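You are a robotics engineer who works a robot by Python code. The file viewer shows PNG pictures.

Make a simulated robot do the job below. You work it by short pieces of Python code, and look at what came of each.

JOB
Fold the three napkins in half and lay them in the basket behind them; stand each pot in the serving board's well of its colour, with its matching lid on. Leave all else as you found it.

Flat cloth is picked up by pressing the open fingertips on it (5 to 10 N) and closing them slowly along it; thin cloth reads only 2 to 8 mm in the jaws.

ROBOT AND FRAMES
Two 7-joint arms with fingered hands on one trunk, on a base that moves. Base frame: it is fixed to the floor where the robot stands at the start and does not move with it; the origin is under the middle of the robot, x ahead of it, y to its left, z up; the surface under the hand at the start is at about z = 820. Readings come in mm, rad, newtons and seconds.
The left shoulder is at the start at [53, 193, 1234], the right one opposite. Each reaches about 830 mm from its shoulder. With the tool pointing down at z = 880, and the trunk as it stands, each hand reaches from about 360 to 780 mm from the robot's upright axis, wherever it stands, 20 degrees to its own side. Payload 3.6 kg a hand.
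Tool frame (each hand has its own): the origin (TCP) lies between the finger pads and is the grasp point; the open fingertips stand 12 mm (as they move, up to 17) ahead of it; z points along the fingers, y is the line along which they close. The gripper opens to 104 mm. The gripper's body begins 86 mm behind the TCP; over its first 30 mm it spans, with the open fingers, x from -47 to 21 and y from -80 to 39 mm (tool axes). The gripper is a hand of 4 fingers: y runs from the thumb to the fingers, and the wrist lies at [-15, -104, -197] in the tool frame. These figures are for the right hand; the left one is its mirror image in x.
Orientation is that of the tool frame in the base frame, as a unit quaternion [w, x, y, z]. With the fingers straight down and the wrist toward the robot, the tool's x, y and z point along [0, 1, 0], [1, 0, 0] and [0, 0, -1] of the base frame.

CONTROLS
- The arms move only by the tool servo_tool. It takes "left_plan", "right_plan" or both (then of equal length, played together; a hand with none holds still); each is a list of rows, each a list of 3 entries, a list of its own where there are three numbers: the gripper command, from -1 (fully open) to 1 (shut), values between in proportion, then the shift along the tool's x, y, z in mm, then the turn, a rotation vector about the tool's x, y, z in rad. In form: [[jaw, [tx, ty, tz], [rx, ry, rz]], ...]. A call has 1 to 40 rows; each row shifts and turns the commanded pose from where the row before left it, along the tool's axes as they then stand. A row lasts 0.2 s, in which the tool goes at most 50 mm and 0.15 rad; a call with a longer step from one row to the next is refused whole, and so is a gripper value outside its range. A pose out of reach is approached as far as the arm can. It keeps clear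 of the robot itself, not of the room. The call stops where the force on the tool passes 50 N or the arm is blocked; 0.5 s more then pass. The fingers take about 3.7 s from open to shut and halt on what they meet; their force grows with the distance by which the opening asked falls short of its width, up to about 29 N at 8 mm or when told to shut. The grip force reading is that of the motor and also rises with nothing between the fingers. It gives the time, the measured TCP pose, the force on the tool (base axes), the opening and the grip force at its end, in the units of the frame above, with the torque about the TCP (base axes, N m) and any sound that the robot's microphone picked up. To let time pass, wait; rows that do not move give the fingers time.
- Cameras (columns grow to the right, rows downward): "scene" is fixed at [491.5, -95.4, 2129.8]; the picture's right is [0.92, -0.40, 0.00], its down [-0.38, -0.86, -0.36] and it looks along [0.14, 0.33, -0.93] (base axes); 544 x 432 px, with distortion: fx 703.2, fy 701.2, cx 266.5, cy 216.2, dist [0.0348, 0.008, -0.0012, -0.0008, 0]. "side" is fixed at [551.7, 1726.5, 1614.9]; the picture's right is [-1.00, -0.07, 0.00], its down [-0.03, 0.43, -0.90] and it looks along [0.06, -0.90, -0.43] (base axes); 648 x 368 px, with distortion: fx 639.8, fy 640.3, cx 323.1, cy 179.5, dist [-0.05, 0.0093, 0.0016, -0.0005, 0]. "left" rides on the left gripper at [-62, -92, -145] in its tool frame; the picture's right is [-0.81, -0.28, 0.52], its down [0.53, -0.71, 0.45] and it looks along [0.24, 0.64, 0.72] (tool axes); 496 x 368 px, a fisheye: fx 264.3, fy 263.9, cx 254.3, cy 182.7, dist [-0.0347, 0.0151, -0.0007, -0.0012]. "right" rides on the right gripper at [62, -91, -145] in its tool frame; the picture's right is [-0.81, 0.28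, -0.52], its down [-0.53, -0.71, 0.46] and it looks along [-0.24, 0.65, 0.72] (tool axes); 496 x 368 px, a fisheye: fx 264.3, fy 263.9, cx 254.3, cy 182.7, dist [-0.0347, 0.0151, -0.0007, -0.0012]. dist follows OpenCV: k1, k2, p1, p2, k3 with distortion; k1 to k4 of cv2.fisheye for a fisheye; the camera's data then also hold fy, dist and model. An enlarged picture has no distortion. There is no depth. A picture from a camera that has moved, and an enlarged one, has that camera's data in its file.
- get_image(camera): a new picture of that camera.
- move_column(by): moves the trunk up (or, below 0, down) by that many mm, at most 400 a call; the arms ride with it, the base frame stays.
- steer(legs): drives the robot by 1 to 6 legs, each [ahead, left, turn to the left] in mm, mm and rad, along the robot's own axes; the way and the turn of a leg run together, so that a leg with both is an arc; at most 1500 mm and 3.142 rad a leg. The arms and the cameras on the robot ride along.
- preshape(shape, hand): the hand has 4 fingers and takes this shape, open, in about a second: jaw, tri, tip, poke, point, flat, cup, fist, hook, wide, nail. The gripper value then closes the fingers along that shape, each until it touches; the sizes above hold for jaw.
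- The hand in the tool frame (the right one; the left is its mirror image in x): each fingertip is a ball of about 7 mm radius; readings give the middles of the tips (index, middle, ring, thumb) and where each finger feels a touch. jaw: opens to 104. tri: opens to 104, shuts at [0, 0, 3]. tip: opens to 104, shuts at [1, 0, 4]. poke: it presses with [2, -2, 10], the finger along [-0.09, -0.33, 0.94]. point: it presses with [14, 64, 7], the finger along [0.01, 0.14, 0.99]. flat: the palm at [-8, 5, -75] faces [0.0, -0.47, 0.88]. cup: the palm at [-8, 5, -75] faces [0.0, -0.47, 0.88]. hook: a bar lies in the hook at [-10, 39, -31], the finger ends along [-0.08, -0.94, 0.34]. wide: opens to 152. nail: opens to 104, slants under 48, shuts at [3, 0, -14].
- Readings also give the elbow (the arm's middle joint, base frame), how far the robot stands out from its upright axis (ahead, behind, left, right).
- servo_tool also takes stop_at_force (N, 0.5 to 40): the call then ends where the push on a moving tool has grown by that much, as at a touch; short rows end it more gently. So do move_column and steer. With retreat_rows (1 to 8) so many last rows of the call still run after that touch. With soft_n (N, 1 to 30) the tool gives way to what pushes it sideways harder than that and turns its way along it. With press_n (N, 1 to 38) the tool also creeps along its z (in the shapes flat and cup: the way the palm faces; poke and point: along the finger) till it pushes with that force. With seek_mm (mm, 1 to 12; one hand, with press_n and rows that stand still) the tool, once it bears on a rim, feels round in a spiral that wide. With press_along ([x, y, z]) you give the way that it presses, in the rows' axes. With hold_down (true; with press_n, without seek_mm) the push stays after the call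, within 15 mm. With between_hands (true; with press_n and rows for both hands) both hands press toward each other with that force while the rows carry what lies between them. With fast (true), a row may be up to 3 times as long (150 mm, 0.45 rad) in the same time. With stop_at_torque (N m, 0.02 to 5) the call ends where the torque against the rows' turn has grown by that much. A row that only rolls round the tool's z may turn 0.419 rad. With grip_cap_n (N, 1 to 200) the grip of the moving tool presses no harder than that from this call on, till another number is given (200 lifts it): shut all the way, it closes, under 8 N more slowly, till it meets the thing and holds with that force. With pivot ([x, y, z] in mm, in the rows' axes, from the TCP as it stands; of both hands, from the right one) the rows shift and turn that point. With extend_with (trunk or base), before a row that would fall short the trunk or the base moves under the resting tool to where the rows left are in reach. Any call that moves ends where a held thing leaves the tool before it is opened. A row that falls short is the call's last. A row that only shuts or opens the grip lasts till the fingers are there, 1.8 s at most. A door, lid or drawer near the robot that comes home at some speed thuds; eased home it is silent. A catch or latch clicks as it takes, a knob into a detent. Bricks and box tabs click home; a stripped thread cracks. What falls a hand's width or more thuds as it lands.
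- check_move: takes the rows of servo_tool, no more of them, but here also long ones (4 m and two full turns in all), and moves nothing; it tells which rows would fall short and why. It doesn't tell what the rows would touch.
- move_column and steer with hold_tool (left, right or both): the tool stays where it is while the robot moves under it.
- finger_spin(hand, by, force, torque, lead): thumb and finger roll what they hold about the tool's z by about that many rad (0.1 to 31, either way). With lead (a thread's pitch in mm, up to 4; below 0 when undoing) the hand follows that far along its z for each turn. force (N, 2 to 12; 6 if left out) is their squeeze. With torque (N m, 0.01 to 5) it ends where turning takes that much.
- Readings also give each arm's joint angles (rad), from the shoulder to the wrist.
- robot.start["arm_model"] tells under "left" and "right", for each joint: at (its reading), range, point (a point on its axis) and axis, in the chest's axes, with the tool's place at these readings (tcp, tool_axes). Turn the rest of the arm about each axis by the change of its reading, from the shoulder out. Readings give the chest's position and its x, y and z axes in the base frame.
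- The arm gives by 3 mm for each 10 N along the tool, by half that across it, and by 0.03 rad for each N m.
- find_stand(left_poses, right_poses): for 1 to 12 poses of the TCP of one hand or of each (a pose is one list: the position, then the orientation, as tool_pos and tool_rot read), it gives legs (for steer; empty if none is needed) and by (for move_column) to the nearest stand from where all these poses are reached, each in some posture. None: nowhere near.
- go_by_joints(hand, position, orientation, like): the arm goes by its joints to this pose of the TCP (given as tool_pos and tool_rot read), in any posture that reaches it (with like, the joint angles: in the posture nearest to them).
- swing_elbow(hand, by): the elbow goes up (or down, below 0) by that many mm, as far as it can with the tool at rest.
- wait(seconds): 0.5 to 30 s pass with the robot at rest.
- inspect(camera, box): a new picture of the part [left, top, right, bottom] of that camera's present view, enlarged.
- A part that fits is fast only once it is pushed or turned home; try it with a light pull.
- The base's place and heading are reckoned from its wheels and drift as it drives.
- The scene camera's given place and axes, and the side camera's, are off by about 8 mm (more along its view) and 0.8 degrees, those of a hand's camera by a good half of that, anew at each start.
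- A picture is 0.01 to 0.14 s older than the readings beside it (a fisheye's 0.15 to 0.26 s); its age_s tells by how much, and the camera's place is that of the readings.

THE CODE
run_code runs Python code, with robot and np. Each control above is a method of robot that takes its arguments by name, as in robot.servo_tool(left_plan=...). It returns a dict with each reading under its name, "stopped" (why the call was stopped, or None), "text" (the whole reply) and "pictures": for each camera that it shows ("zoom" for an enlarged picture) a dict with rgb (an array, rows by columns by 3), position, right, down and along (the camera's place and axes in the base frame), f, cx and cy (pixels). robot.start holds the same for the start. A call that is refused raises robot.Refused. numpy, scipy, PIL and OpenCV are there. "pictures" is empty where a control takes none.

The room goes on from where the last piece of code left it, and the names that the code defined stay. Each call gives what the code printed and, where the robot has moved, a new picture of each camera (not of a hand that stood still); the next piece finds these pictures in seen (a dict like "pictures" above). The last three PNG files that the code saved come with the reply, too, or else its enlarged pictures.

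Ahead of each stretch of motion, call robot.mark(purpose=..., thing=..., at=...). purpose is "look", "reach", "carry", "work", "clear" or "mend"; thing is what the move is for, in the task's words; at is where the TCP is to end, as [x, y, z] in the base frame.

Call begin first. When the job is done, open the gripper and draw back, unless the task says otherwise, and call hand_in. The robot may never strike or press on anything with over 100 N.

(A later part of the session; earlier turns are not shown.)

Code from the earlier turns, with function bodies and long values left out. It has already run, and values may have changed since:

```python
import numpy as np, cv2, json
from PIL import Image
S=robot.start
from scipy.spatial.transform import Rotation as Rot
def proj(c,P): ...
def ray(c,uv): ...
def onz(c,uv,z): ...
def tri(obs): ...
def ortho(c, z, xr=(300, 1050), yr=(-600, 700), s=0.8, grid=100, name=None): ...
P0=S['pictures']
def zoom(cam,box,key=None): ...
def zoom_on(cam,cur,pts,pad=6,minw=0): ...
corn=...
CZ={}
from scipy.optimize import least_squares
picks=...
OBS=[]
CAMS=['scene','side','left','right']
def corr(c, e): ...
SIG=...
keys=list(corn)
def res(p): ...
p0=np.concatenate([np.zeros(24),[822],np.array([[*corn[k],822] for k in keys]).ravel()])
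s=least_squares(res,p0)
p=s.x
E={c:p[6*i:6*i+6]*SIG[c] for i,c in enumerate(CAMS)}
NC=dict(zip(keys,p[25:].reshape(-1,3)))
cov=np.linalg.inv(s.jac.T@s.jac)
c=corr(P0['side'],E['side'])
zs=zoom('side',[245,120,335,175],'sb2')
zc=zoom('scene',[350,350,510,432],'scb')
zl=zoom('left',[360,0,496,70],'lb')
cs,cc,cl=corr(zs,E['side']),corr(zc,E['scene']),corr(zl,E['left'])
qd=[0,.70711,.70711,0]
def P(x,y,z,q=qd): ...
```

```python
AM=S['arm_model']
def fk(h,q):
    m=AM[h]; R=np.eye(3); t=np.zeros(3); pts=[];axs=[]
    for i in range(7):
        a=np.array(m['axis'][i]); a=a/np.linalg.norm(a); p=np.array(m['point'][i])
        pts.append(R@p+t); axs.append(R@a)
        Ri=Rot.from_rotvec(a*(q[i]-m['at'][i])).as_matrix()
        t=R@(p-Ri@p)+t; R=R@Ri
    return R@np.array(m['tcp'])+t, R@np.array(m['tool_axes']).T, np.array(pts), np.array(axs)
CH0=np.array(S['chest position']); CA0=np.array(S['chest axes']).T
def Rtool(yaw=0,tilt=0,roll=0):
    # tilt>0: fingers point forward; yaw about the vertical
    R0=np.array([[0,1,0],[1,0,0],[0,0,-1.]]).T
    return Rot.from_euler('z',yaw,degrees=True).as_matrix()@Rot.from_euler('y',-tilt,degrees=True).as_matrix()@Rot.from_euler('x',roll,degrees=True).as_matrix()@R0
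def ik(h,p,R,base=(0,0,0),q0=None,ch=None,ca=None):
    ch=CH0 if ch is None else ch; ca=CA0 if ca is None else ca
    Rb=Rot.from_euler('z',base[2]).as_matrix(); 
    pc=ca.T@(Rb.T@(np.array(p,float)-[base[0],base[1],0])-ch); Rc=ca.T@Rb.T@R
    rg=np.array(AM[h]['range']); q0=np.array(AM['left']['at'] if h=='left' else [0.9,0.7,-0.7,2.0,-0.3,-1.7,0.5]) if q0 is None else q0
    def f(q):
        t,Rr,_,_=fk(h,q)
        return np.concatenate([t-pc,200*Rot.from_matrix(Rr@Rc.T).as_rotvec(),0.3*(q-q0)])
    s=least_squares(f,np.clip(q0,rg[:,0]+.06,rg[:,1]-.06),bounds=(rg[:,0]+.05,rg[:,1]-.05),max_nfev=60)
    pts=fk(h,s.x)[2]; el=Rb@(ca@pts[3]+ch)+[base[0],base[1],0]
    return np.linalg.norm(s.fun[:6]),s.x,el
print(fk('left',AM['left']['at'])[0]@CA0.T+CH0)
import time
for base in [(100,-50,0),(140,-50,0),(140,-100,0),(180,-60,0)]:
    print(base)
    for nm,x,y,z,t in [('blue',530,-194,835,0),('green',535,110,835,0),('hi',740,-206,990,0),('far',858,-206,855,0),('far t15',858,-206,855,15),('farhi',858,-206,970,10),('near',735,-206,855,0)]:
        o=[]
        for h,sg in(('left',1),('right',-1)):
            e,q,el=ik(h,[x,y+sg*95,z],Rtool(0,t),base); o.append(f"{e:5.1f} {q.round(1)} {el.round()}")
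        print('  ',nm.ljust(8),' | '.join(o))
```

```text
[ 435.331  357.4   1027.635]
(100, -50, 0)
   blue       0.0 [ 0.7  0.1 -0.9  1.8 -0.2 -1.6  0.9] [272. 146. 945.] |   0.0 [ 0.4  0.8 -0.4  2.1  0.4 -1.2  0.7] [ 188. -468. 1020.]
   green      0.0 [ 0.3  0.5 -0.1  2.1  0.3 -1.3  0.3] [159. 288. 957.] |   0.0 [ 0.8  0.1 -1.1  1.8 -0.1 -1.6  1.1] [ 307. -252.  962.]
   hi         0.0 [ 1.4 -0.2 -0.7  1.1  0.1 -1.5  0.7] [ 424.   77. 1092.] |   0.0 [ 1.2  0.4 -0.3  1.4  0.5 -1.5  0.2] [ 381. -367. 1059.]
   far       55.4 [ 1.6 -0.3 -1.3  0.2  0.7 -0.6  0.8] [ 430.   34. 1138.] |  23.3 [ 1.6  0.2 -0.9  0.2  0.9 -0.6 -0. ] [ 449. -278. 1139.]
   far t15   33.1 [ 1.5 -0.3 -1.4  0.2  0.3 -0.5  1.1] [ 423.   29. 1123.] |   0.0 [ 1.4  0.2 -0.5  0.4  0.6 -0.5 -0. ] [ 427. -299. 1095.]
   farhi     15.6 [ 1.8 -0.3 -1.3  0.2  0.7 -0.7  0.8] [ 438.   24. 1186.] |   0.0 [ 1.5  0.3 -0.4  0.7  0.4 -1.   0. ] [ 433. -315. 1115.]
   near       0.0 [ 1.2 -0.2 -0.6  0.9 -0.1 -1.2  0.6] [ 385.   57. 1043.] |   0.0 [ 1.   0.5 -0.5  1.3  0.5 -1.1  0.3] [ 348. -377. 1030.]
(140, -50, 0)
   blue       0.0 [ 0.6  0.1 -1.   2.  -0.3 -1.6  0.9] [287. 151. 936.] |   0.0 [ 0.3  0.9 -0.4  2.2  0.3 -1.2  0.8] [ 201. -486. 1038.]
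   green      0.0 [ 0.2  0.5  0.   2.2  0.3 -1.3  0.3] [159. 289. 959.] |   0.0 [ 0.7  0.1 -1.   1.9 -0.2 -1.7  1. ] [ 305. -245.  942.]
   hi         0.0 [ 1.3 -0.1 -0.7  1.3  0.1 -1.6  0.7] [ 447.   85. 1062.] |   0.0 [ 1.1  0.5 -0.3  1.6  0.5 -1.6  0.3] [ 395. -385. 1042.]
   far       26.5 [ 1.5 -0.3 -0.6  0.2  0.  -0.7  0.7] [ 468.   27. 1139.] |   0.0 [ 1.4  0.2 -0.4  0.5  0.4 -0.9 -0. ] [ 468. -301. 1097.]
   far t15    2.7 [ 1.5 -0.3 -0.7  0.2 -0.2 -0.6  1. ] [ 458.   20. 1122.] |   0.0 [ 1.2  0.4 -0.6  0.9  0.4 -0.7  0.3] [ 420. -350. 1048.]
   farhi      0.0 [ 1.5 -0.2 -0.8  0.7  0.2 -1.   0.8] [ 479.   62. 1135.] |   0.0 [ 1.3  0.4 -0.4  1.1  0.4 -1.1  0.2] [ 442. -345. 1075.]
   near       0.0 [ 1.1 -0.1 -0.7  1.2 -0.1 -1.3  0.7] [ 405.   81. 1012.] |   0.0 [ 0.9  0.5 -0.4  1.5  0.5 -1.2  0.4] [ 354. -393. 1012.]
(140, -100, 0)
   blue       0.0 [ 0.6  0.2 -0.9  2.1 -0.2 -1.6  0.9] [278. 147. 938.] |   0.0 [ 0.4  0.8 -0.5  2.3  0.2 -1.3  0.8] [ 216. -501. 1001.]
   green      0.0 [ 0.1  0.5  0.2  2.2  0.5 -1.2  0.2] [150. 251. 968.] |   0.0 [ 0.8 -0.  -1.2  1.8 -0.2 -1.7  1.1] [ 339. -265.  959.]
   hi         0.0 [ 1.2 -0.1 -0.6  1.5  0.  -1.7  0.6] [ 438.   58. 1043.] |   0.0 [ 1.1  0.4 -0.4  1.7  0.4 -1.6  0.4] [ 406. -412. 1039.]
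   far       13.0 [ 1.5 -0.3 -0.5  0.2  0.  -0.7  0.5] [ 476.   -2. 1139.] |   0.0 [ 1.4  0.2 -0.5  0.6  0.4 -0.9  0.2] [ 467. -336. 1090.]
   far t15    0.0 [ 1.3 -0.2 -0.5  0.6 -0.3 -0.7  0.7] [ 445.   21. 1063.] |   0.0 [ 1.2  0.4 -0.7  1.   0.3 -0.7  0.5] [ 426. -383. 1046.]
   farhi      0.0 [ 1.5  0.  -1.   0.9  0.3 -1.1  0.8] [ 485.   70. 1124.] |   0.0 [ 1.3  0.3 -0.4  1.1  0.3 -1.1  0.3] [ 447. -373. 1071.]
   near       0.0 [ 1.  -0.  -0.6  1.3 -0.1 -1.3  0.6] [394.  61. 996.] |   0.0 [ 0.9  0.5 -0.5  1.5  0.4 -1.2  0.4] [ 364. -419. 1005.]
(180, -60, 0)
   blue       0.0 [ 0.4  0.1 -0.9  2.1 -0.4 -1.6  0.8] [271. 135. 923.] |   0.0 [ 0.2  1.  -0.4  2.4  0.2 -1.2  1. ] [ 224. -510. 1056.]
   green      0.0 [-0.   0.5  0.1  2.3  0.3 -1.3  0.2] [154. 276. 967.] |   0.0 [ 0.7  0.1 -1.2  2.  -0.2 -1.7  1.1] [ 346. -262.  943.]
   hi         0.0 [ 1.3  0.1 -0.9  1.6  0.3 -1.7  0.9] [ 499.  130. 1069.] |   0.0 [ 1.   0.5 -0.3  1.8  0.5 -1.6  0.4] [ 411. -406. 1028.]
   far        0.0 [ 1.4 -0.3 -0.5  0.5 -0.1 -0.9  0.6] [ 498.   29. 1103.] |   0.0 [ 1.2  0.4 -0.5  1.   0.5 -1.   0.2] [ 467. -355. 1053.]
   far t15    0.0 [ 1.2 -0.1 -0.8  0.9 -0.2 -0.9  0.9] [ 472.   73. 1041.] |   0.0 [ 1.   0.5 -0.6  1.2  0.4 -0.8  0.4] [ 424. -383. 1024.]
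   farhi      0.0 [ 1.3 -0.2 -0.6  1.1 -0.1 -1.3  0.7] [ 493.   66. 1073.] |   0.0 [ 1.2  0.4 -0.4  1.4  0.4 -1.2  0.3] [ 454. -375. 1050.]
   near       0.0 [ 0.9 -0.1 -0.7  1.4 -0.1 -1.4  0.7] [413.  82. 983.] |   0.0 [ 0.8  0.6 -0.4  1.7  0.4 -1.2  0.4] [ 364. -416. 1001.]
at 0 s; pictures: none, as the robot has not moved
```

```python
from scipy.ndimage import map_coordinates, gaussian_filter
def radial_prof(c,z,cen,rs,ang):
    P=np.stack([cen[0]+np.outer(np.cos(ang),rs),cen[1]+np.outer(np.sin(ang),rs),np.full((len(ang),len(rs)),z)],-1)
    uv=proj(c,P.reshape(-1,3)).reshape(len(ang),len(rs),2).astype(np.float32)
    im=cv2.remap(c['rgbf'],uv[...,0],uv[...,1],cv2.INTER_LINEAR,borderValue=(np.nan,)*3)
    return im
def fit_circle(c,cen,z,radii,search=10,show=False):
    """centre of concentric circles on plane z; returns centre, scale, rms, inlier share, picture"""
    if 'rgbf' not in c: c['rgbf']=np.sqrt(cv2.GaussianBlur(c['rgb'].astype(np.float32),(0,0),0.8))*16
    s=3; R=max(radii)+search+6
    o=ortho(c,z,(cen[0]-R,cen[0]+R),(cen[1]-R,cen[1]+R),s=s,grid=0)
    f=np.sqrt(cv2.GaussianBlur(o.astype(np.float32),(0,0),1.2))*16
    gu=cv2.Sobel(f,cv2.CV_32F,1,0); gv=cv2.Sobel(f,cv2.CV_32F,0,1)
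    ang=np.linspace(0,2*np.pi,72,endpoint=False); n=int(search*s); best=None
    c0=int(round(R*s))
    for sc in (0.97,1.0,1.03):
        acc=np.zeros((2*n+1,2*n+1))
        for a in ang:
            g=np.sqrt(np.minimum(np.linalg.norm(gu*np.cos(a)+gv*np.sin(a),axis=2),120))
            for r in radii:
                du=int(round(r*sc*s*np.cos(a))); dv=int(round(r*sc*s*np.sin(a)))
                acc+=g[c0+dv-n:c0+dv+n+1,c0+du-n:c0+du+n+1]
        i,j=np.unravel_index(acc.argmax(),acc.shape)
        if best is None or acc.max()>best[0]: best=(acc.max(),i,j,sc)
    _,i,j,sc=best
    ce=np.array([cen[0]+R-(c0+i-n)/s,cen[1]+R-(c0+j-n)/s]); rr=np.array(radii)*sc
    ang=np.linspace(0,2*np.pi,120,endpoint=False)
    for w in (1.4,1.0):
        pts=[];ids=[]
        for k,r in enumerate(rr):
            rs=r+np.arange(-w-.3,w+.31,0.1); im=radial_prof(c,z,ce,rs,ang)
            g=np.linalg.norm(im[:,4:]-im[:,:-4],axis=2); g=np.nan_to_num(g); rs2=rs[2:-2]
            m=g.argmax(1); ok=(m>0)&(m<len(rs2)-1)&(g.max(1)>2.5)
            for a,mm in zip(ang[ok],m[ok]): pts.append(ce+rs2[mm]*np.array([np.cos(a),np.sin(a)])); ids.append(k)
        pts=np.array(pts); ids=np.array(ids)
        if len(pts)<20: return None
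        fn=lambda p: np.linalg.norm(pts-p[:2],axis=1)-p[2:][ids]
        so=least_squares(fn,np.r_[ce,rr],loss='cauchy',f_scale=0.25); ce=so.x[:2]; rr=so.x[2:]
    e=fn(so.x); inl=np.abs(e)<0.5
    o=o.copy()
    for r in rr:
        for a in ang[::4]:
            q=ce+r*np.array([np.cos(a),np.sin(a)]); u=int(round((cen[1]+R-q[1])*s)); v=int(round((cen[0]+R-q[0])*s))
            cv2.circle(o,(u,v),1,(255,0,0),-1)
    return dict(c=np.r_[ce,z],r=rr,rms=float(np.sqrt(np.mean(e[inl]**2))),inl=inl.sum()/(120*len(rr)),im=cv2.resize(o,(180,180),interpolation=cv2.INTER_AREA))
F={'w_g':[759,256,841],'w_w':[755,181,841],'w_y':[750,107,841],'w_b':[745,33,841],
   'p_w':[916,500,875],'p_y':[733,370,875],'p_g':[853,123,875],'p_b':[920,9,875],
   'l_g':[774,495,830],'l_w':[870,385,830],'l_b':[899,271,830],'l_y':[921,197,830]}
F={k:np.array(v,float) for k,v in F.items()}
RAD={'w':[26,33.3],'p':[21.3,24.3],'l':[26]}
def measure(cam,cur,names,e=None,search=10,T=None):
    out={}
    e=E[cam] if e is None else e
    for k in names:
        P=F[k] if T is None else T(F[k]); cc=corr(cur,e); H,W=cur['rgb'].shape[:2]
        uv=proj(cc,P)[0]
        if not(8<uv[0]<W-8 and 8<uv[1]<H-8): continue
        R=max(RAD[k[0]])+search+4
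        z=zoom_on(cam,cc,[P+[a*R,b*R,0] for a,b in((1,0),(-1,0),(0,1),(0,-1),(.7,.7),(-.7,.7),(.7,-.7),(-.7,-.7))],pad=2,minw=W/7)
        if z is None: continue
        zc=corr(z,e); r=fit_circle(zc,P[:2],P[2],RAD[k[0]],search)
        if r is None: continue
        r['uv']=proj(zc,r['c'])[0]; r['z']=z; r['cam']=cam; r['k']=k
        r['ang']=r['r'][-1]/abs(zc['position'][2]-P[2])
        out[k]=r
    return out
def sheet(ms,name,names=None):
    rows=[]
    names=names or list(F)
    for m in ms:
        row=[]
        for k in names:
            im=m[k]['im'].copy() if k in m else np.zeros((180,180,3),np.uint8)
            if k in m: cv2.putText(im,f"{k} {m[k]['inl']:.2f}",(2,14),0,0.5,(255,255,255),1)
            row.append(cv2.resize(im,(130,130),interpolation=cv2.INTER_AREA) if len(names)>8 else im)
        rows.append(np.hstack(row))
    Image.fromarray(np.vstack(rows)).save(name)
M0=[measure(c,P0[c],list(F),search=12) for c in CAMS]
sheet(M0,'m.png')
for m in M0:
    for k,r in m.items(): print(r['cam'],k,r['c'].round(1),r['r'].round(2),round(r['rms'],2),round(r['inl'],2))
print('cabinet',onz(corr(P0['scene'],E['scene']),[(155,38),(0,86)],0).round(),onz(corr(P0['scene'],E['scene']),[(155,38),(0,86)],800).round())
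```

```text
scene w_g [761.4 254.4 841. ] [26.41 33.56] 0.08 1.0
scene w_w [756.3 180.3 841. ] [26.44 33.64] 0.05 1.0
scene w_y [751.3 106.4 841. ] [26.45 33.6 ] 0.05 1.0
scene w_b [746.1  32.4 841. ] [26.44 33.61] 0.06 1.0
scene p_w [916.1 497.6 875. ] [21.8  24.98] 0.05 1.0
scene p_y [734.6 367.4 875. ] [21.77 24.96] 0.05 0.99
scene p_g [853.9 122.2 875. ] [21.78 24.91] 0.06 0.87
scene p_b [921.    8.6 875. ] [21.77 24.9 ] 0.05 0.88
scene l_g [774.8 493.9 830. ] [25.88] 0.18 0.84
scene l_w [870.5 383.7 830. ] [26.34] 0.22 1.0
scene l_b [899.6 271.4 830. ] [25.88] 0.21 0.84
scene l_y [922.3 196.5 830. ] [26.01] 0.15 0.77
side w_g [761.6 250.6 841. ] [26.34 33.6 ] 0.17 0.94
side w_w [756.7 176.4 841. ] [26.21 33.8 ] 0.17 0.96
side w_y [751.6 102.6 841. ] [26.21 33.73] 0.19 0.98
side w_b [746.6  28.4 841. ] [26.26 33.7 ] 0.2 0.89
side p_w [915.6 506.7 875. ] [21.66 24.92] 0.16 0.97
side p_y [734.5 377.4 875. ] [21.57 25.01] 0.17 0.97
side p_g [853.8 132.2 875. ] [21.56 25.02] 0.22 0.86
side p_b [920.8  18.6 875. ] [21.48 25.15] 0.25 0.79
side l_g [774.6 497.8 830. ] [25.83] 0.23 0.78
side l_w [870.8 387.8 830. ] [25.94] 0.17 0.86
side l_b [899.5 274.9 830. ] [25.93] 0.23 0.69
side l_y [922.6 199.9 830. ] [25.97] 0.21 0.83
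left w_g [762.6 253.9 841. ] [26.43 33.62] 0.13 0.98
left w_w [757.8 179.8 841. ] [26.39 33.79] 0.14 1.0
left w_y [753.1 105.6 841. ] [26.41 33.75] 0.15 0.98
left w_b [748.3  31.4 841. ] [26.42 33.8 ] 0.2 0.94
left p_w [906.2 495.8 875. ] [21.22 24.68] 0.23 0.79
left p_y [728.3 367.8 875. ] [21.39 24.49] 0.1 1.0
left p_g [847.6 126.2 875. ] [21.39 24.69] 0.18 0.97
left l_g [766.7 482.7 830. ] [24.99] 0.27 0.25
left l_w [867.1 384.1 830. ] [25.81] 0.16 0.82
left l_b [896.  272.4 830. ] [25.84] 0.19 0.74
left l_y [919.5 198.  830. ] [25.82] 0.2 0.82
right w_g [764.  255.4 841. ] [26.31 33.59] 0.2 0.93
right w_w [758.7 181.1 841. ] [26.21 33.74] 0.19 0.95
right w_y [753.8 106.9 841. ] [26.25 33.64] 0.16 0.93
right w_b [748.8  32.7 841. ] [26.28 33.62] 0.16 0.92
right p_g [844.4 120.9 875. ] [20.99 24.53] 0.23 0.79
right p_b [909.2   9.4 875. ] [20.94 24.37] 0.25 0.77
right l_b [893.8 269.4 830. ] [25.24] 0.24 0.65
right l_y [917.1 195.4 830. ] [25.66] 0.2 0.78
cabinet [[ 714. 1429.    0.]
 [ 157. 1450.    0.]] [[630. 855. 800.]
 [283. 868. 800.]]
at 0 s; pictures: m.png
```

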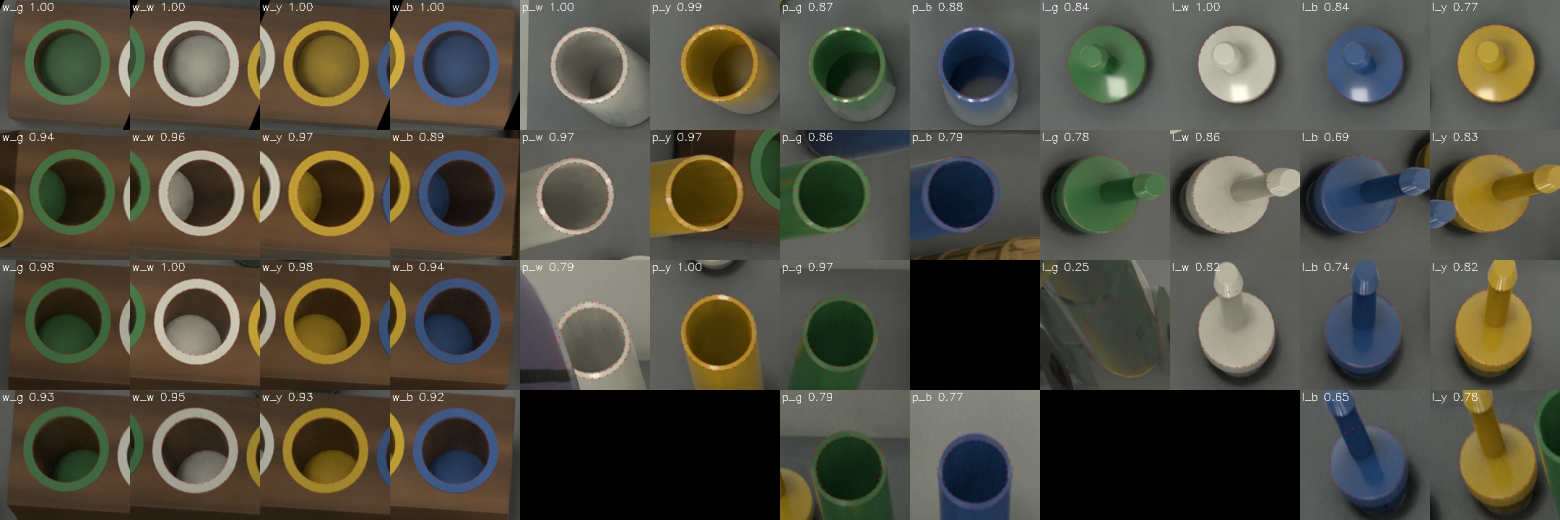

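```python
DATA=[]  # dict(cam, view, stand, k, z, uv, ang, w)
def slim(z): return {k:v for k,v in z.items() if k not in('rgb','rgbf')}
def add(ms,view,stand,minl=0.6):
    for k,r in ms.items():
        if r['inl']>=minl: DATA.append(dict(cam=r['cam'],view=view,stand=stand,k=k,z=slim(r['z']),uv=r['uv'],ang=r['ang'],sig=0.5 if k[0]=='l' else 0.25))
for c,m in zip(CAMS,M0): add(m,c+'0',0)
for cam,z,k,uv in OBS: DATA.append(dict(cam=cam,view=cam+'0',stand=0,k='n'+k,z=slim(z),uv=uv,ang=None,sig=1.0))
for k in keys: F['n'+k]=NC[k].copy()
LM=[k for k in F if k[0] in 'wpl']
SIG={'scene':np.array([6,6,12,.008,.008,.008]),'side':np.array([6,6,12,.008,.008,.008]),'left':np.array([3,3,7,.005,.005,.005]),'right':np.array([3,3,7,.005,.005,.005])}
ST={0:np.zeros(3)}; STC={0:np.zeros(2)}   # stand errors (dx,dy,dyaw about the stand's centre)
ZT=[822,8]   # prior of the cloth's top
def r2w(P,s,st=None):
    st=ST[s] if st is None else st; P=np.array(P,float); c,sn=np.cos(st[2]),np.sin(st[2]); d=P[:2]-STC[s]
    return np.r_[STC[s]+st[:2]+[c*d[0]-sn*d[1],sn*d[0]+c*d[1]],P[2]]
def w2r(P,s,st=None):
    st=ST[s] if st is None else st; P=np.array(P,float); c,sn=np.cos(st[2]),np.sin(st[2]); d=P[:2]-STC[s]-st[:2]
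    return np.r_[STC[s]+[c*d[0]+sn*d[1],-sn*d[0]+c*d[1]],P[2]]
GZ={}; VE={}
def bundle(verbose=True):
    global E,GZ,VE,COV
    fk_=sorted({d['k'] for d in DATA}); sts=sorted({d['stand'] for d in DATA}-{0}); vs=sorted({d['view'] for d in DATA if d['cam'] in('left','right')})
    nF=len(fk_)
    vsig=np.array([.5,.5,.5,.001,.001,.001])
    def un(p):
        e={c:p[6*i:6*i+6]*SIG[c] for i,c in enumerate(CAMS)}; i=24
        g=p[i:i+7]; i+=7
        Q=dict(zip(fk_,p[i:i+3*nF].reshape(-1,3))); i+=3*nF
        st={s:p[i+3*j:i+3*j+3]*[1,1,.001] for j,s in enumerate(sts)}; st[0]=np.zeros(3); i+=3*len(sts)
        ve={v:p[i+6*j:i+6*j+6]*vsig for j,v in enumerate(vs)}
        return e,g,Q,st,ve,p[i:]
    def res(p):
        e,g,Q,st,ve,vp=un(p); gz=dict(zip('wpln',g[:4])); gr=dict(zip('wpl',g[4:]))
        r=[p[:24],vp,[(g[3]-ZT[0])/ZT[1]]]
        r.append([(Q[k][2]-gz[k[0]])/(1.2 if k[0]=='n' else 0.15) if k[0] in gz and '@' not in k else (Q[k][2]-F[k][2])/30 for k in fk_])
        for s in sts: r.append(st[s]/[30,30,.05])
        cache={}
        for d in DATA:
            hand=d['cam'] in('left','right')
            if d['view'] not in cache:
                cc=corr(d['z'],e[d['cam']]+(ve[d['view']] if hand else 0)); cache[d['view']]={k:cc[k] for k in('position','right','down','along')}
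            c={**d['z'],**cache[d['view']]}
            P=w2r(Q[d['k']],d['stand'],st[d['stand']]) if hand else Q[d['k']]
            r.append((proj(c,P)[0]-d['uv'])/c['f']*np.dot(P-c['position'],c['along'])/d['sig'])
            if d['ang'] is not None and d['k'][0]=='w': r.append([(d['ang']*abs(c['position'][2]-P[2])-gr[d['k'][0]])/0.15])
        r.append((g[4:]-[33.6,25,26])/2)
        return np.concatenate(r)
    p0=np.concatenate([np.concatenate([E[c]/SIG[c] for c in CAMS]),[841,877,831,823,33.6,25,26],np.concatenate([F[k] for k in fk_])]+[ST[s]*[1,1,1000] for s in sts]+[np.zeros(6*len(vs))])
    so=least_squares(res,p0,loss='soft_l1',f_scale=2.0,max_nfev=15)
    E,g,Q,st,VE,_=un(so.x); F.update({k:v.copy() for k,v in Q.items()}); ST.update(st); GZ=dict(zip(['w','p','l','n','rw','rp','rl'],g))
    if verbose:
        print('cost',round(so.cost,1),'n',len(so.fun),'g',g.round(2))
        for c in CAMS: print(c,E[c][:3].round(1),np.degrees(E[c][3:]).round(2))
        for s in sts: print('stand',s,ST[s][:2].round(1),np.degrees(ST[s][2]).round(2))
        print({k:F[k].round(1).tolist() for k in fk_ if k[0]!='n'})
t=time.time();bundle();print(time.time()-t)
for k in keys: print(k,F['n'+k].round(1),end='; ')
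zy=zoom('scene',[100,125,300,315]); zg=zoom('scene',[140,265,350,432]); zb=zoom('right',[180,130,380,350]); zsd=zoom('side',[295,130,435,295])
ims=[ortho(corr(zy,E['scene']),823,(380,700),(255,575),s=1.4,grid=50),ortho(corr(zg,E['scene']),823,(380,700),(-50,270),s=1.4,grid=50),ortho(corr(zb,E['right']),823,(380,700),(-355,-35),s=1.4,grid=50)]
Image.fromarray(np.vstack([np.hstack(ims),cv2.resize(ortho(corr(zsd,E['side']),823,(380,700),(-370,590),s=1.4,grid=50),(1344,448))])).save('n.png')
```

```text
cost 108.3 n 228 g [844.26 872.54 830.26 823.14  33.37  25.    26.  ]
scene [-0.9  2.6 10. ] [ 0.12 -0.16 -0.67]
side [ 5.7  1.9 -1.1] [ 0.83 -0.2   0.1 ]
left [ 3.4 -0.6  9.3] [ 0.4  -0.23  0.31]
right [ -0.5   2.6 -15. ] [ 0.54  0.38 -0.13]
{'l_b': [898.6, 272.1, 830.3], 'l_g': [773.9, 494.8, 830.2], 'l_w': [869.9, 384.7, 830.3], 'l_y': [921.5, 197.3, 830.3], 'p_b': [920.9, 10.1, 871.5], 'p_g': [853.7, 123.9, 872.2], 'p_w': [915.8, 499.3, 872.5], 'p_y': [734.4, 369.2, 871.6], 'w_b': [745.1, 33.0, 844.2], 'w_g': [760.1, 254.1, 844.4], 'w_w': [755.1, 180.4, 844.3], 'w_y': [750.2, 106.7, 844.3]}
1.4219472408294678
y_fl [670.7 543.6 823.7]; y_fr [671.3 283.2 822.2]; y_nl [408.3 545.4 824.4]; y_nr [408.7 285.7 823.7]; g_fl [671.8 232.  822.5]; g_fr [658.7 -28.7 825.9]; g_nl [409.8 247.4 822.7]; g_nr [397.8 -12.7 823.4]; b_fl [660.9 -67.7 822.2]; b_fr [ 659.4 -324.3  823.1]; b_nl [398.9 -63.2 821.7]; b_nr [ 396.4 -323.6  823.4];
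at 0 s; pictures: n.png
```

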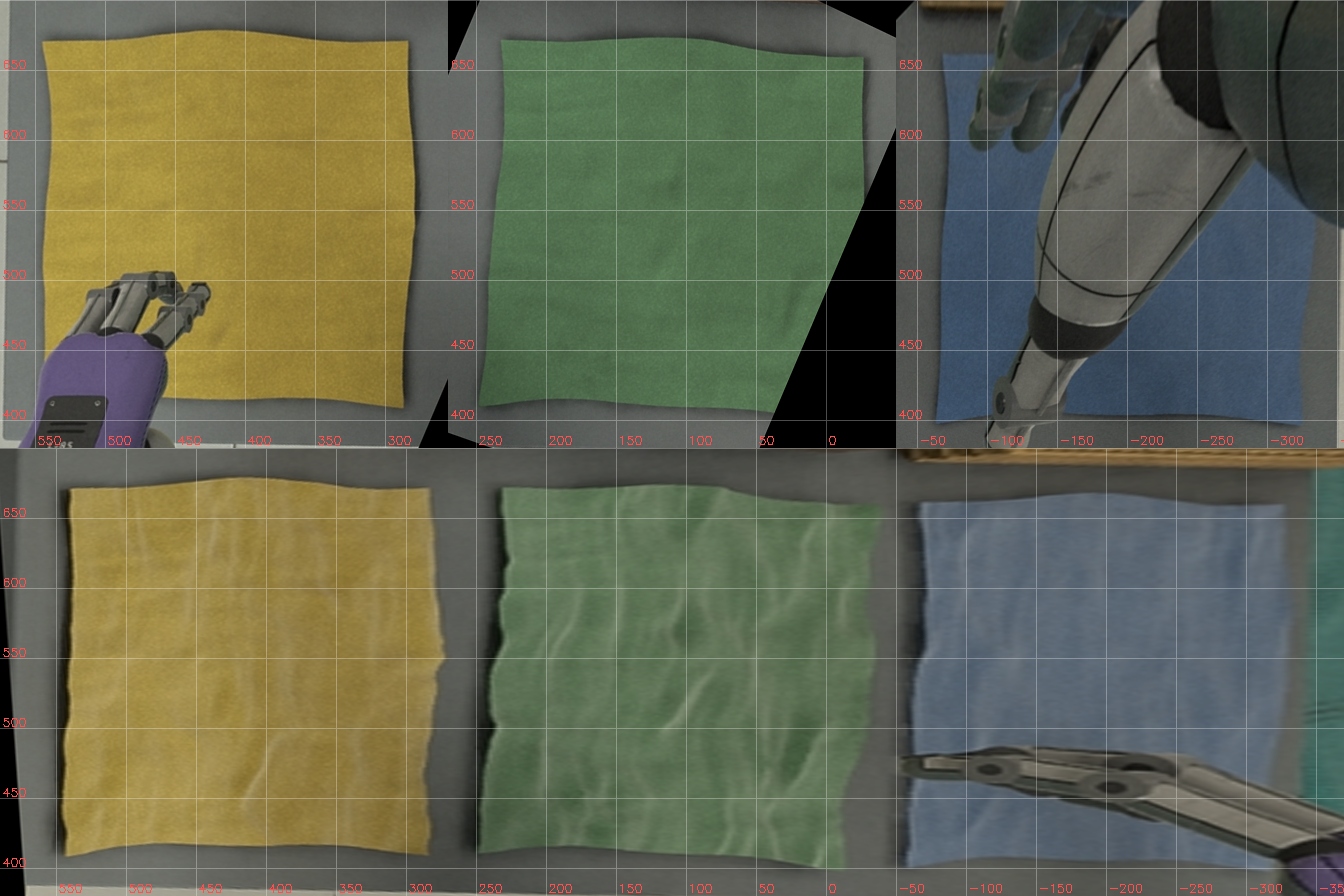

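```python
from scipy.spatial.transform import Slerp
LAST=dict(S)
def q2R(q): return Rot.from_quat([q[1],q[2],q[3],q[0]]).as_matrix()
def pose(h): return np.array(LAST[h+'_tool_pos'],float), q2R(LAST[h+'_tool_rot'])
def rep(r,extra=()):
    global LAST
    LAST={**LAST,**{k:v for k,v in r.items() if k!='pictures'}}
    print('t',r.get('clock'),'stopped:',r.get('stopped'),'| base',r.get('robot x, y, heading'))
    for h in('left','right'):
        if h+'_tool_pos' in r:
            R=q2R(r[h+'_tool_rot'])
            print(' ',h,r[h+'_tool_pos'],'z',R[:,2].round(3),'y',R[:,1].round(3),'F',r[h+'_force'],'w',r[h+'_grip_width'],'g',r[h+'_grasp_force'])
    known=set(S.keys())|{'text','pictures'}
    for k,v in r.items():
        if k not in known or k in extra: print('  ',k,v)
    return r
def jw(w): return float(np.clip(1-2*w/104,-1,1))
def curve(ways,rad=40):
    """dense rounded polyline through (pos,R) waypoints; returns positions and waypoint parameter"""
    P=[np.array(w[0],float) for w in ways]; pts=[P[0]]; us=[0.]
    rads=rad if hasattr(rad,'__len__') else [rad]*len(P)
    for i in range(1,len(P)-1):
        a,b,c=P[i-1],P[i],P[i+1]; la,lc=np.linalg.norm(b-a)+1e-6,np.linalg.norm(c-b)+1e-6
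        fa=min(rads[i]/la,0.5 if i>1 else 0.9); fc=min(rads[i]/lc,0.5 if i<len(P)-2 else 0.9)
        for t in np.linspace(0,1,12):
            pts.append((1-t)**2*(b+(a-b)*fa)+2*t*(1-t)*b+t*t*(b+(c-b)*fc)); us.append((1-t)**2*(i-fa)+2*t*(1-t)*i+t*t*(i+fc))
    pts.append(P[-1]); us.append(len(P)-1.)
    us=np.array(us)+np.arange(len(us))*1e-9; pts=np.array(pts)
    u=np.linspace(0,len(P)-1,400)
    return np.stack([np.interp(u,us,pts[:,k]) for k in range(3)],1),u
def sample(ways,n=None,step=35,rad=40,ease=(True,True)):
    pts,u=curve(ways,rad); sl=Slerp(np.arange(len(ways)),Rot.from_matrix([w[1] for w in ways])); Rs=sl(u)
    ds=np.maximum(np.linalg.norm(np.diff(pts,axis=0),axis=1),(Rs[:-1].inv()*Rs[1:]).magnitude()*step/0.125)+1e-9
    s=np.r_[0,np.cumsum(ds)]
    def prof(n):
        v=np.ones(n)
        for i,f in enumerate((.35,.7)):
            if n>2*i+1:
                if ease[0]: v[i]=min(v[i],f)
                if ease[1]: v[n-1-i]=min(v[n-1-i],f)
        return v/v.sum()
    if n is None:
        n=1
        while prof(n).max()*s[-1]>step: n+=1
    uu=np.clip(np.interp(np.cumsum(prof(n))*s[-1],s,u),0,u[-1])
    return [(np.array([np.interp(x,u,pts[:,k]) for k in range(3)]),sl(x).as_matrix(),x) for x in uu]
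def torows(start,poses,jaws):
    p,R=start; rows=[]
    for (q,Q,*_),j in zip(poses,jaws):
        rows.append([float(j),(R.T@(q-p)).round(3).tolist(),Rot.from_matrix(R.T@Q).as_rotvec().round(5).tolist()]); p,R=q,Q
    return rows
JAW={'left':-1.,'right':-1.}
def plan(ways,jaw=None,step=35,rad=40,ease=(True,True),tail=0):
    """ways: {hand:[(pos,R),...]} (start is added); jaw: {hand: value or function of waypoint parameter}"""
    W={h:[pose(h)]+[(np.array(p,float),R) for p,R in w] for h,w in ways.items()}
    n=max(len(sample(w,None,step,rad,ease)) for w in W.values()); out={}
    for h,w in W.items():
        ps=sample(w,n,step,rad,ease); j=(jaw or {}).get(h,JAW[h])
        js=[j(p[2]) if callable(j) else j for p in ps]
        out[h+'_plan']=torows(w[0],ps,js)+[[float(js[-1]),[0,0,0],[0,0,0]]]*tail
    return out
def run(pl,**kw):
    r=robot.servo_tool(**pl,**kw)
    for h in('left','right'):
        if h+'_plan' in pl: JAW[h]=pl[h+'_plan'][-1][0]
    return rep(r)
def chk(pl): 
    r=robot.check_move(**pl); print('check:',r['text']); return r
RD=Rtool()
robot.mark(purpose='reach',thing='yellow napkin',at=[541,415,900])
r=rep(robot.steer(legs=[[150,250,0]]))
print(r['text'])
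```

```text
t 2.9 stopped: None | base [144.2, 243.3, 0.007]
  left [579.2, 602.4, 1027.9] z [ 0.  0. -1.] y [1. 0. 0.] F [0.1, 0.1, -0.2] w 103.7 g 0.0
  right [560.9, 189.7, 963.9] z [ 0.  0. -1.] y [1.    0.003 0.   ] F [0.0, 0.2, -0.1] w 103.7 g 0.0
clock: 2.9
left_tool_pos: [579.2, 602.4, 1027.9]
left_tool_rot: [0.0, 0.707, 0.707, 0.0]
left_force: [0.1, 0.1, -0.2]
left_moment: [0.0, 0.0, -0.01]
left_grip_width: 103.7
left_grasp_force: 0.0
left_shape: jaw
left_fingertips: [[-5.4, 57.6, 3.3], [10.9, 59.8, 3.5], [28.2, 60.5, -0.4], [-0.1, -58.7, 2.0]]
left_joint angles: [0.578, 0.784, 0.291, 2.173, 0.841, -1.745, 0.237]
left_elbow: [267.0, 664.0, 1029.0]
right_tool_pos: [560.9, 189.7, 963.9]
right_tool_rot: [0.0, 0.706, 0.708, 0.0]
right_force: [0.0, 0.2, -0.1]
right_moment: [-0.02, 0.0, -0.02]
right_grip_width: 103.7
right_grasp_force: 0.0
right_shape: jaw
right_fingertips: [[6.3, 57.6, 3.5], [-11.2, 59.5, 4.0], [-28.1, 58.9, -0.3], [-0.9, -59.3, 1.3]]
right_joint angles: [1.529, 0.648, -1.422, 2.311, 0.597, -1.709, 1.522]
right_elbow: [443.0, -113.0, 1130.0]
trunk travel left (down, up): [-462.0, 74.0]
robot x, y, heading: [144.2, 243.3, 0.007]
stands out: [510.0, 260.0, 490.0, 420.0]
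chest position: [178.2, 244.5, 1241.8]
chest axes: [[0.9299, 0.0011, -0.3679], [-0.0011, 1.0, 0.0003], [0.3679, 0.0001, 0.9299]]
at 3 s; pictures: scene, right, left, side
```

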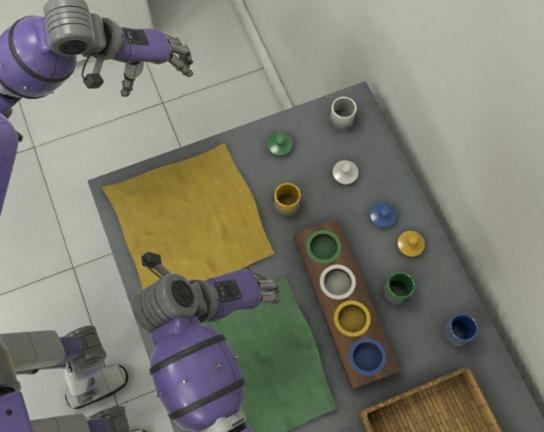

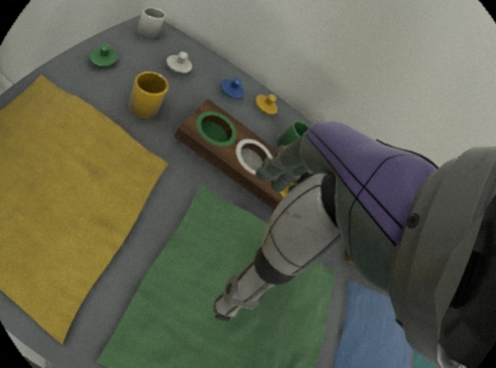

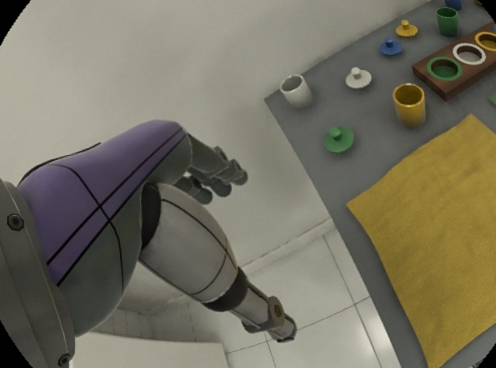

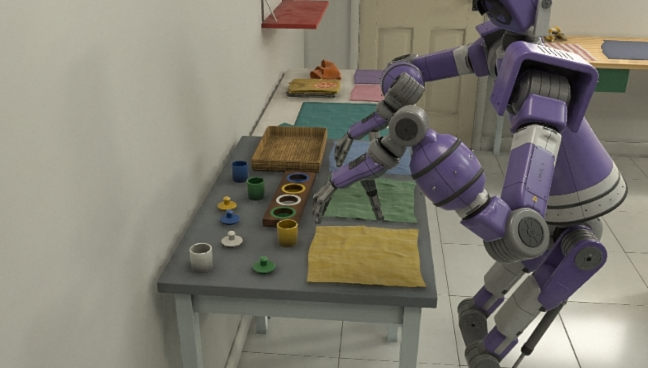

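```python
def newstand():
    s=max(ST)+1; b=np.array(LAST['robot x, y, heading'][:2]); prev=s-1
    STC[s]=b; ST[s]=np.r_[r2w([*b,0],prev)[:2]-b,ST[prev][2]]; return s
STAND=newstand(); NV=[0]
def look(cams=('left','right'),names=None,search=10,minl=0.7,fit=True,verbose=True):
    ms=[]; NV[0]+=1
    for c in cams:
        cur=robot.get_image(camera=c)['pictures'][c]
        m=measure(c,cur,names or LM,search=search,T=(lambda P:w2r(P,STAND)) if c in('left','right') else None)
        add(m,f'{c}{NV[0]}' if c in('left','right') else c+'0',STAND if c in('left','right') else 0,minl); ms.append(m)
    sheet(ms,'m.png',names or LM)
    if fit: bundle(verbose)
    return ms
ms=look(search=14)
pl=plan({'left':[(w2r([541.5,510,880],STAND),RD)],'right':[(w2r([541.5,320,880],STAND),RD)]},jaw={'left':jw(62),'right':jw(62)})
chk(pl);print(len(pl['left_plan']))
```

```text
cost 46.1 n 279 g [844.25 872.33 830.01 823.28  33.44  25.    26.  ]
scene [-1.2  1.   9.8] [ 0.04 -0.15 -0.71]
side [ 4.2  0.9 -0.9] [ 0.8  -0.16 -0.08]
left [ 2.9 -1.2 10. ] [ 0.34 -0.18  0.33]
right [ -1.5   0.9 -13.5] [ 0.43  0.33 -0.02]
stand 1 [1.9 2.6] 0.04
{'l_b': [898.6, 272.1, 830.0], 'l_g': [773.6, 494.4, 830.0], 'l_w': [869.7, 384.6, 830.0], 'l_y': [921.7, 197.4, 830.0], 'p_b': [921.2, 10.0, 872.5], 'p_g': [854.0, 123.6, 872.3], 'p_w': [915.7, 499.3, 872.2], 'p_y': [734.1, 369.0, 872.0], 'w_b': [745.2, 33.2, 844.3], 'w_g': [760.0, 254.0, 844.2], 'w_w': [755.1, 180.4, 844.2], 'w_y': [750.1, 106.8, 844.2]}
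check: every row is in reach
left fingertips at the last pose, as now bent (base frame): [[598.0, 502.0, 877.0], [599.0, 519.0, 876.0], [600.0, 536.0, 880.0], [481.0, 507.0, 878.0]]
right fingertips at the last pose, as now bent (base frame): [[598.0, 323.0, 877.0], [599.0, 306.0, 876.0], [599.0, 289.0, 880.0], [481.0, 317.0, 878.0]]
8
at 3 s; pictures: scene, side, m.png
```

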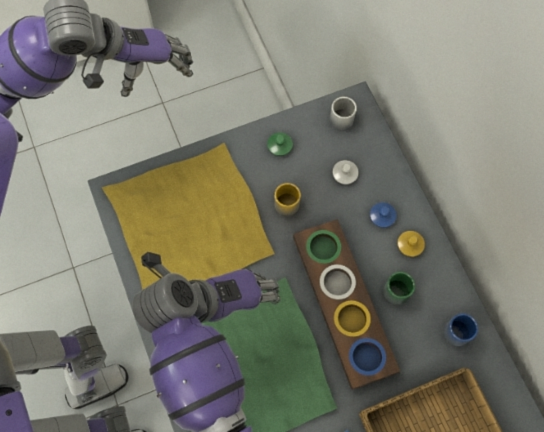

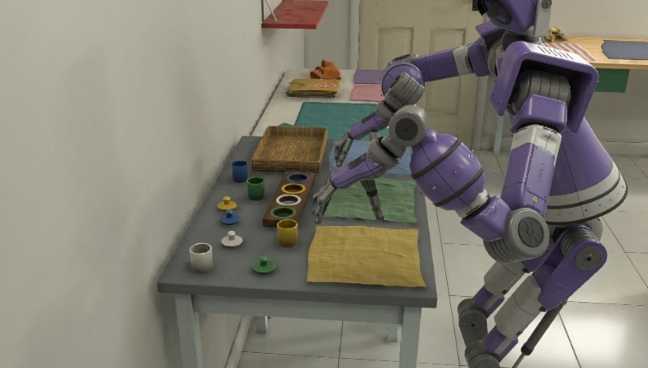

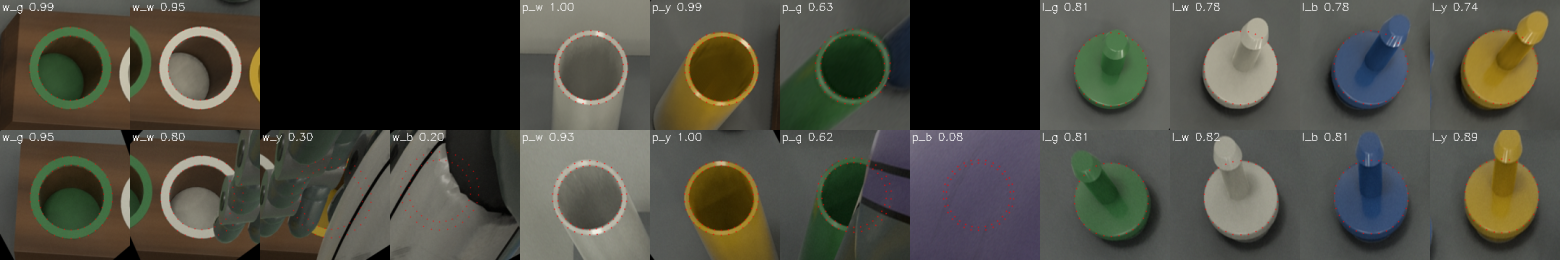

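```python
L=w2r([541.5,510,850],STAND); Rr=w2r([541.5,320,850],STAND)
robot.mark(purpose='reach',thing='yellow napkin',at=((L+Rr)/2).tolist())
pl=plan({'left':[(L+[0,0,45],RD),(L,RD)],'right':[(Rr+[0,0,45],RD),(Rr,RD)]},jaw={'left':jw(62),'right':jw(62)},step=30)
r=run(pl); print(r['left_fingertips'],r['right_fingertips'],r['left_elbow'],r['right_elbow'])
zoom('side',[300,150,480,300])
```

```text
t 5.1 stopped: None | base [144.4, 243.6, 0.007]
  left [540.7, 507.7, 849.8] z [ 0.  0. -1.] y [1. 0. 0.] F [0.2, 0.0, 0.1] w 62.9 g 0.0
  right [540.8, 317.8, 849.5] z [ 0.  0. -1.] y [1.    0.003 0.   ] F [-0.2, 0.2, 0.1] w 61.7 g 0.1
   left joints allow a turn about the tool's z of [4.014, -0.873]
   right joints allow a turn about the tool's z of [1.396, -1.396]
[[-5.8, 37.6, 4.7], [11.3, 38.0, 4.2], [26.3, 39.1, 0.2], [-0.6, -39.1, 2.9]] [[5.8, 37.9, 3.9], [-10.8, 37.8, 3.9], [-26.9, 38.9, -0.2], [0.5, -38.7, 3.5]] [168.0, 591.0, 962.0] [455.0, 14.0, 1059.0]
at 5 s; pictures: scene, right, left, side, 131_zoom.png
```

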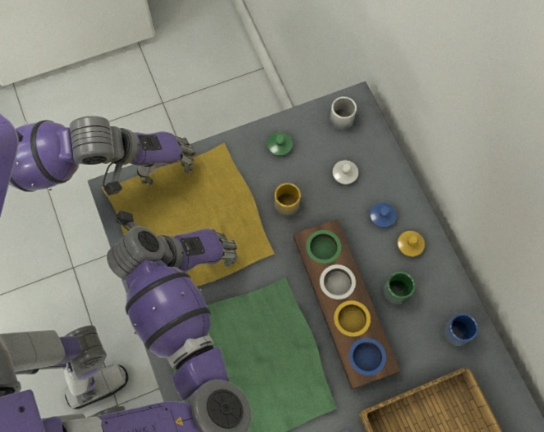

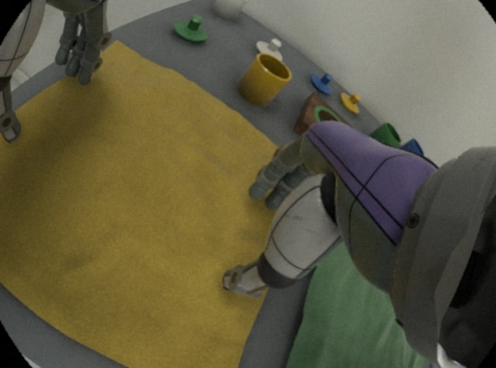

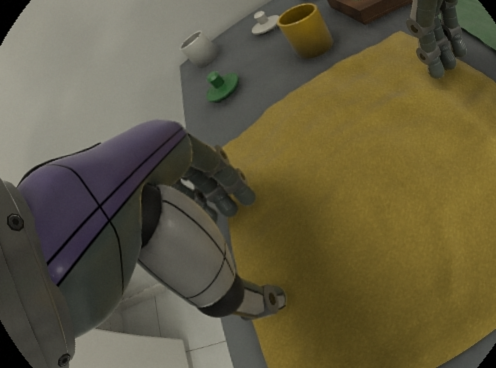

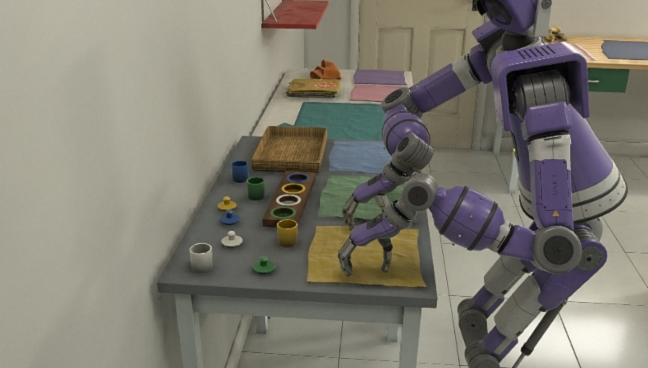

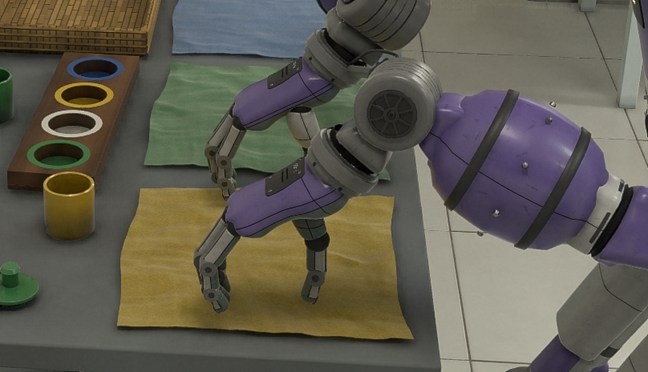

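```python
ms=look(search=8)
robot.mark(purpose='work',thing='yellow napkin',at=[540,413,833])
j=jw(62); Z3=[0,0,0]
rows=[[j,[0,0,6],Z3],[j,[0,0,5],Z3],[j,Z3,Z3],[j,Z3,Z3],[j,Z3,Z3],[j,Z3,Z3]]
r=run({'left_plan':rows,'right_plan':rows},press_n=7); print(r['text'])
```

```text
cost 41.1 n 305 g [844.13 872.06 829.63 823.74  33.52  25.    26.  ]
scene [-1.3 -1.8  8.6] [-0.07 -0.14 -0.68]
side [ 2.9 -0.3 -2.5] [ 0.76 -0.12 -0.17]
left [ 2.6 -1.7  9.4] [ 0.27 -0.15  0.37]
right [ -0.7   1.  -14.1] [ 0.38  0.3  -0.01]
stand 1 [2.5 3.2] -0.01
{'l_b': [898.8, 272.2, 829.6], 'l_g': [773.8, 494.3, 829.6], 'l_w': [870.0, 384.7, 829.7], 'l_y': [922.0, 197.5, 829.6], 'p_b': [921.6, 9.8, 872.1], 'p_g': [854.3, 123.6, 872.1], 'p_w': [916.0, 499.4, 872.1], 'p_y': [734.4, 369.2, 872.0], 'w_b': [745.3, 33.0, 844.1], 'w_g': [760.1, 254.1, 844.1], 'w_w': [755.2, 180.4, 844.1], 'w_y': [750.3, 106.8, 844.1]}
t 6.8 stopped: None | base [144.4, 243.6, 0.007]
  left [540.5, 507.4, 831.7] z [ 0.004  0.001 -1.   ] y [ 1.    -0.     0.004] F [1.1, 0.3, 8.3] w 60.9 g 0.1
  right [541.0, 318.0, 832.0] z [ 0.001  0.001 -1.   ] y [1.    0.003 0.001] F [-0.2, -0.8, 8.9] w 61.5 g 0.0
   left_mean force [0.64, 0.45, 6.6]
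   right_mean force [0.06, -0.57, 6.87]
   left joints allow a turn about the tool's z of [3.84, -0.873]
   right joints allow a turn about the tool's z of [1.571, -1.396]
clock: 6.8
left_tool_pos: [540.5, 507.4, 831.7]
left_tool_rot: [0.001, 0.707, 0.707, 0.002]
left_force: [1.1, 0.3, 8.3]
left_mean force: [0.64, 0.45, 6.6]
left_moment: [0.07, 0.05, 0.03]
left_grip_width: 60.9
left_grasp_force: 0.1
left_shape: jaw
left_fingertips: [[-5.6, 37.7, 3.2], [11.3, 38.0, 4.2], [26.3, 39.1, 0.2], [-0.6, -39.1, 2.9]]
left_joint angles: [0.143, 0.496, 0.019, 2.194, 0.337, -1.267, 0.279]
left_elbow: [162.0, 586.0, 961.0]
right_tool_pos: [541.0, 318.0, 832.0]
right_tool_rot: [0.0, 0.706, 0.708, 0.001]
right_force: [-0.2, -0.8, 8.9]
right_mean force: [0.06, -0.57, 6.87]
right_moment: [-0.07, -0.05, -0.01]
right_grip_width: 61.5
right_grasp_force: 0.0
right_shape: jaw
right_fingertips: [[5.8, 37.9, 3.9], [-10.8, 37.8, 3.9], [-26.9, 38.9, -0.2], [0.5, -38.7, 3.5]]
right_joint angles: [1.328, 0.215, -1.66, 1.876, 0.283, -1.63, 1.681]
right_elbow: [449.0, 15.0, 1051.0]
left joints allow a turn about the tool's z of: [3.84, -0.873]
right joints allow a turn about the tool's z of: [1.571, -1.396]
trunk travel left (down, up): [-462.0, 74.0]
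robot x, y, heading: [144.4, 243.6, 0.007]
stands out: [470.0, 260.0, 410.0, 280.0]
chest position: [178.1, 244.8, 1241.6]
chest axes: [[0.9299, 0.0011, -0.3679], [-0.001, 1.0, 0.0004], [0.3679, 0.0, 0.9299]]
at 7 s; pictures: scene, right, left, side, m.png
```

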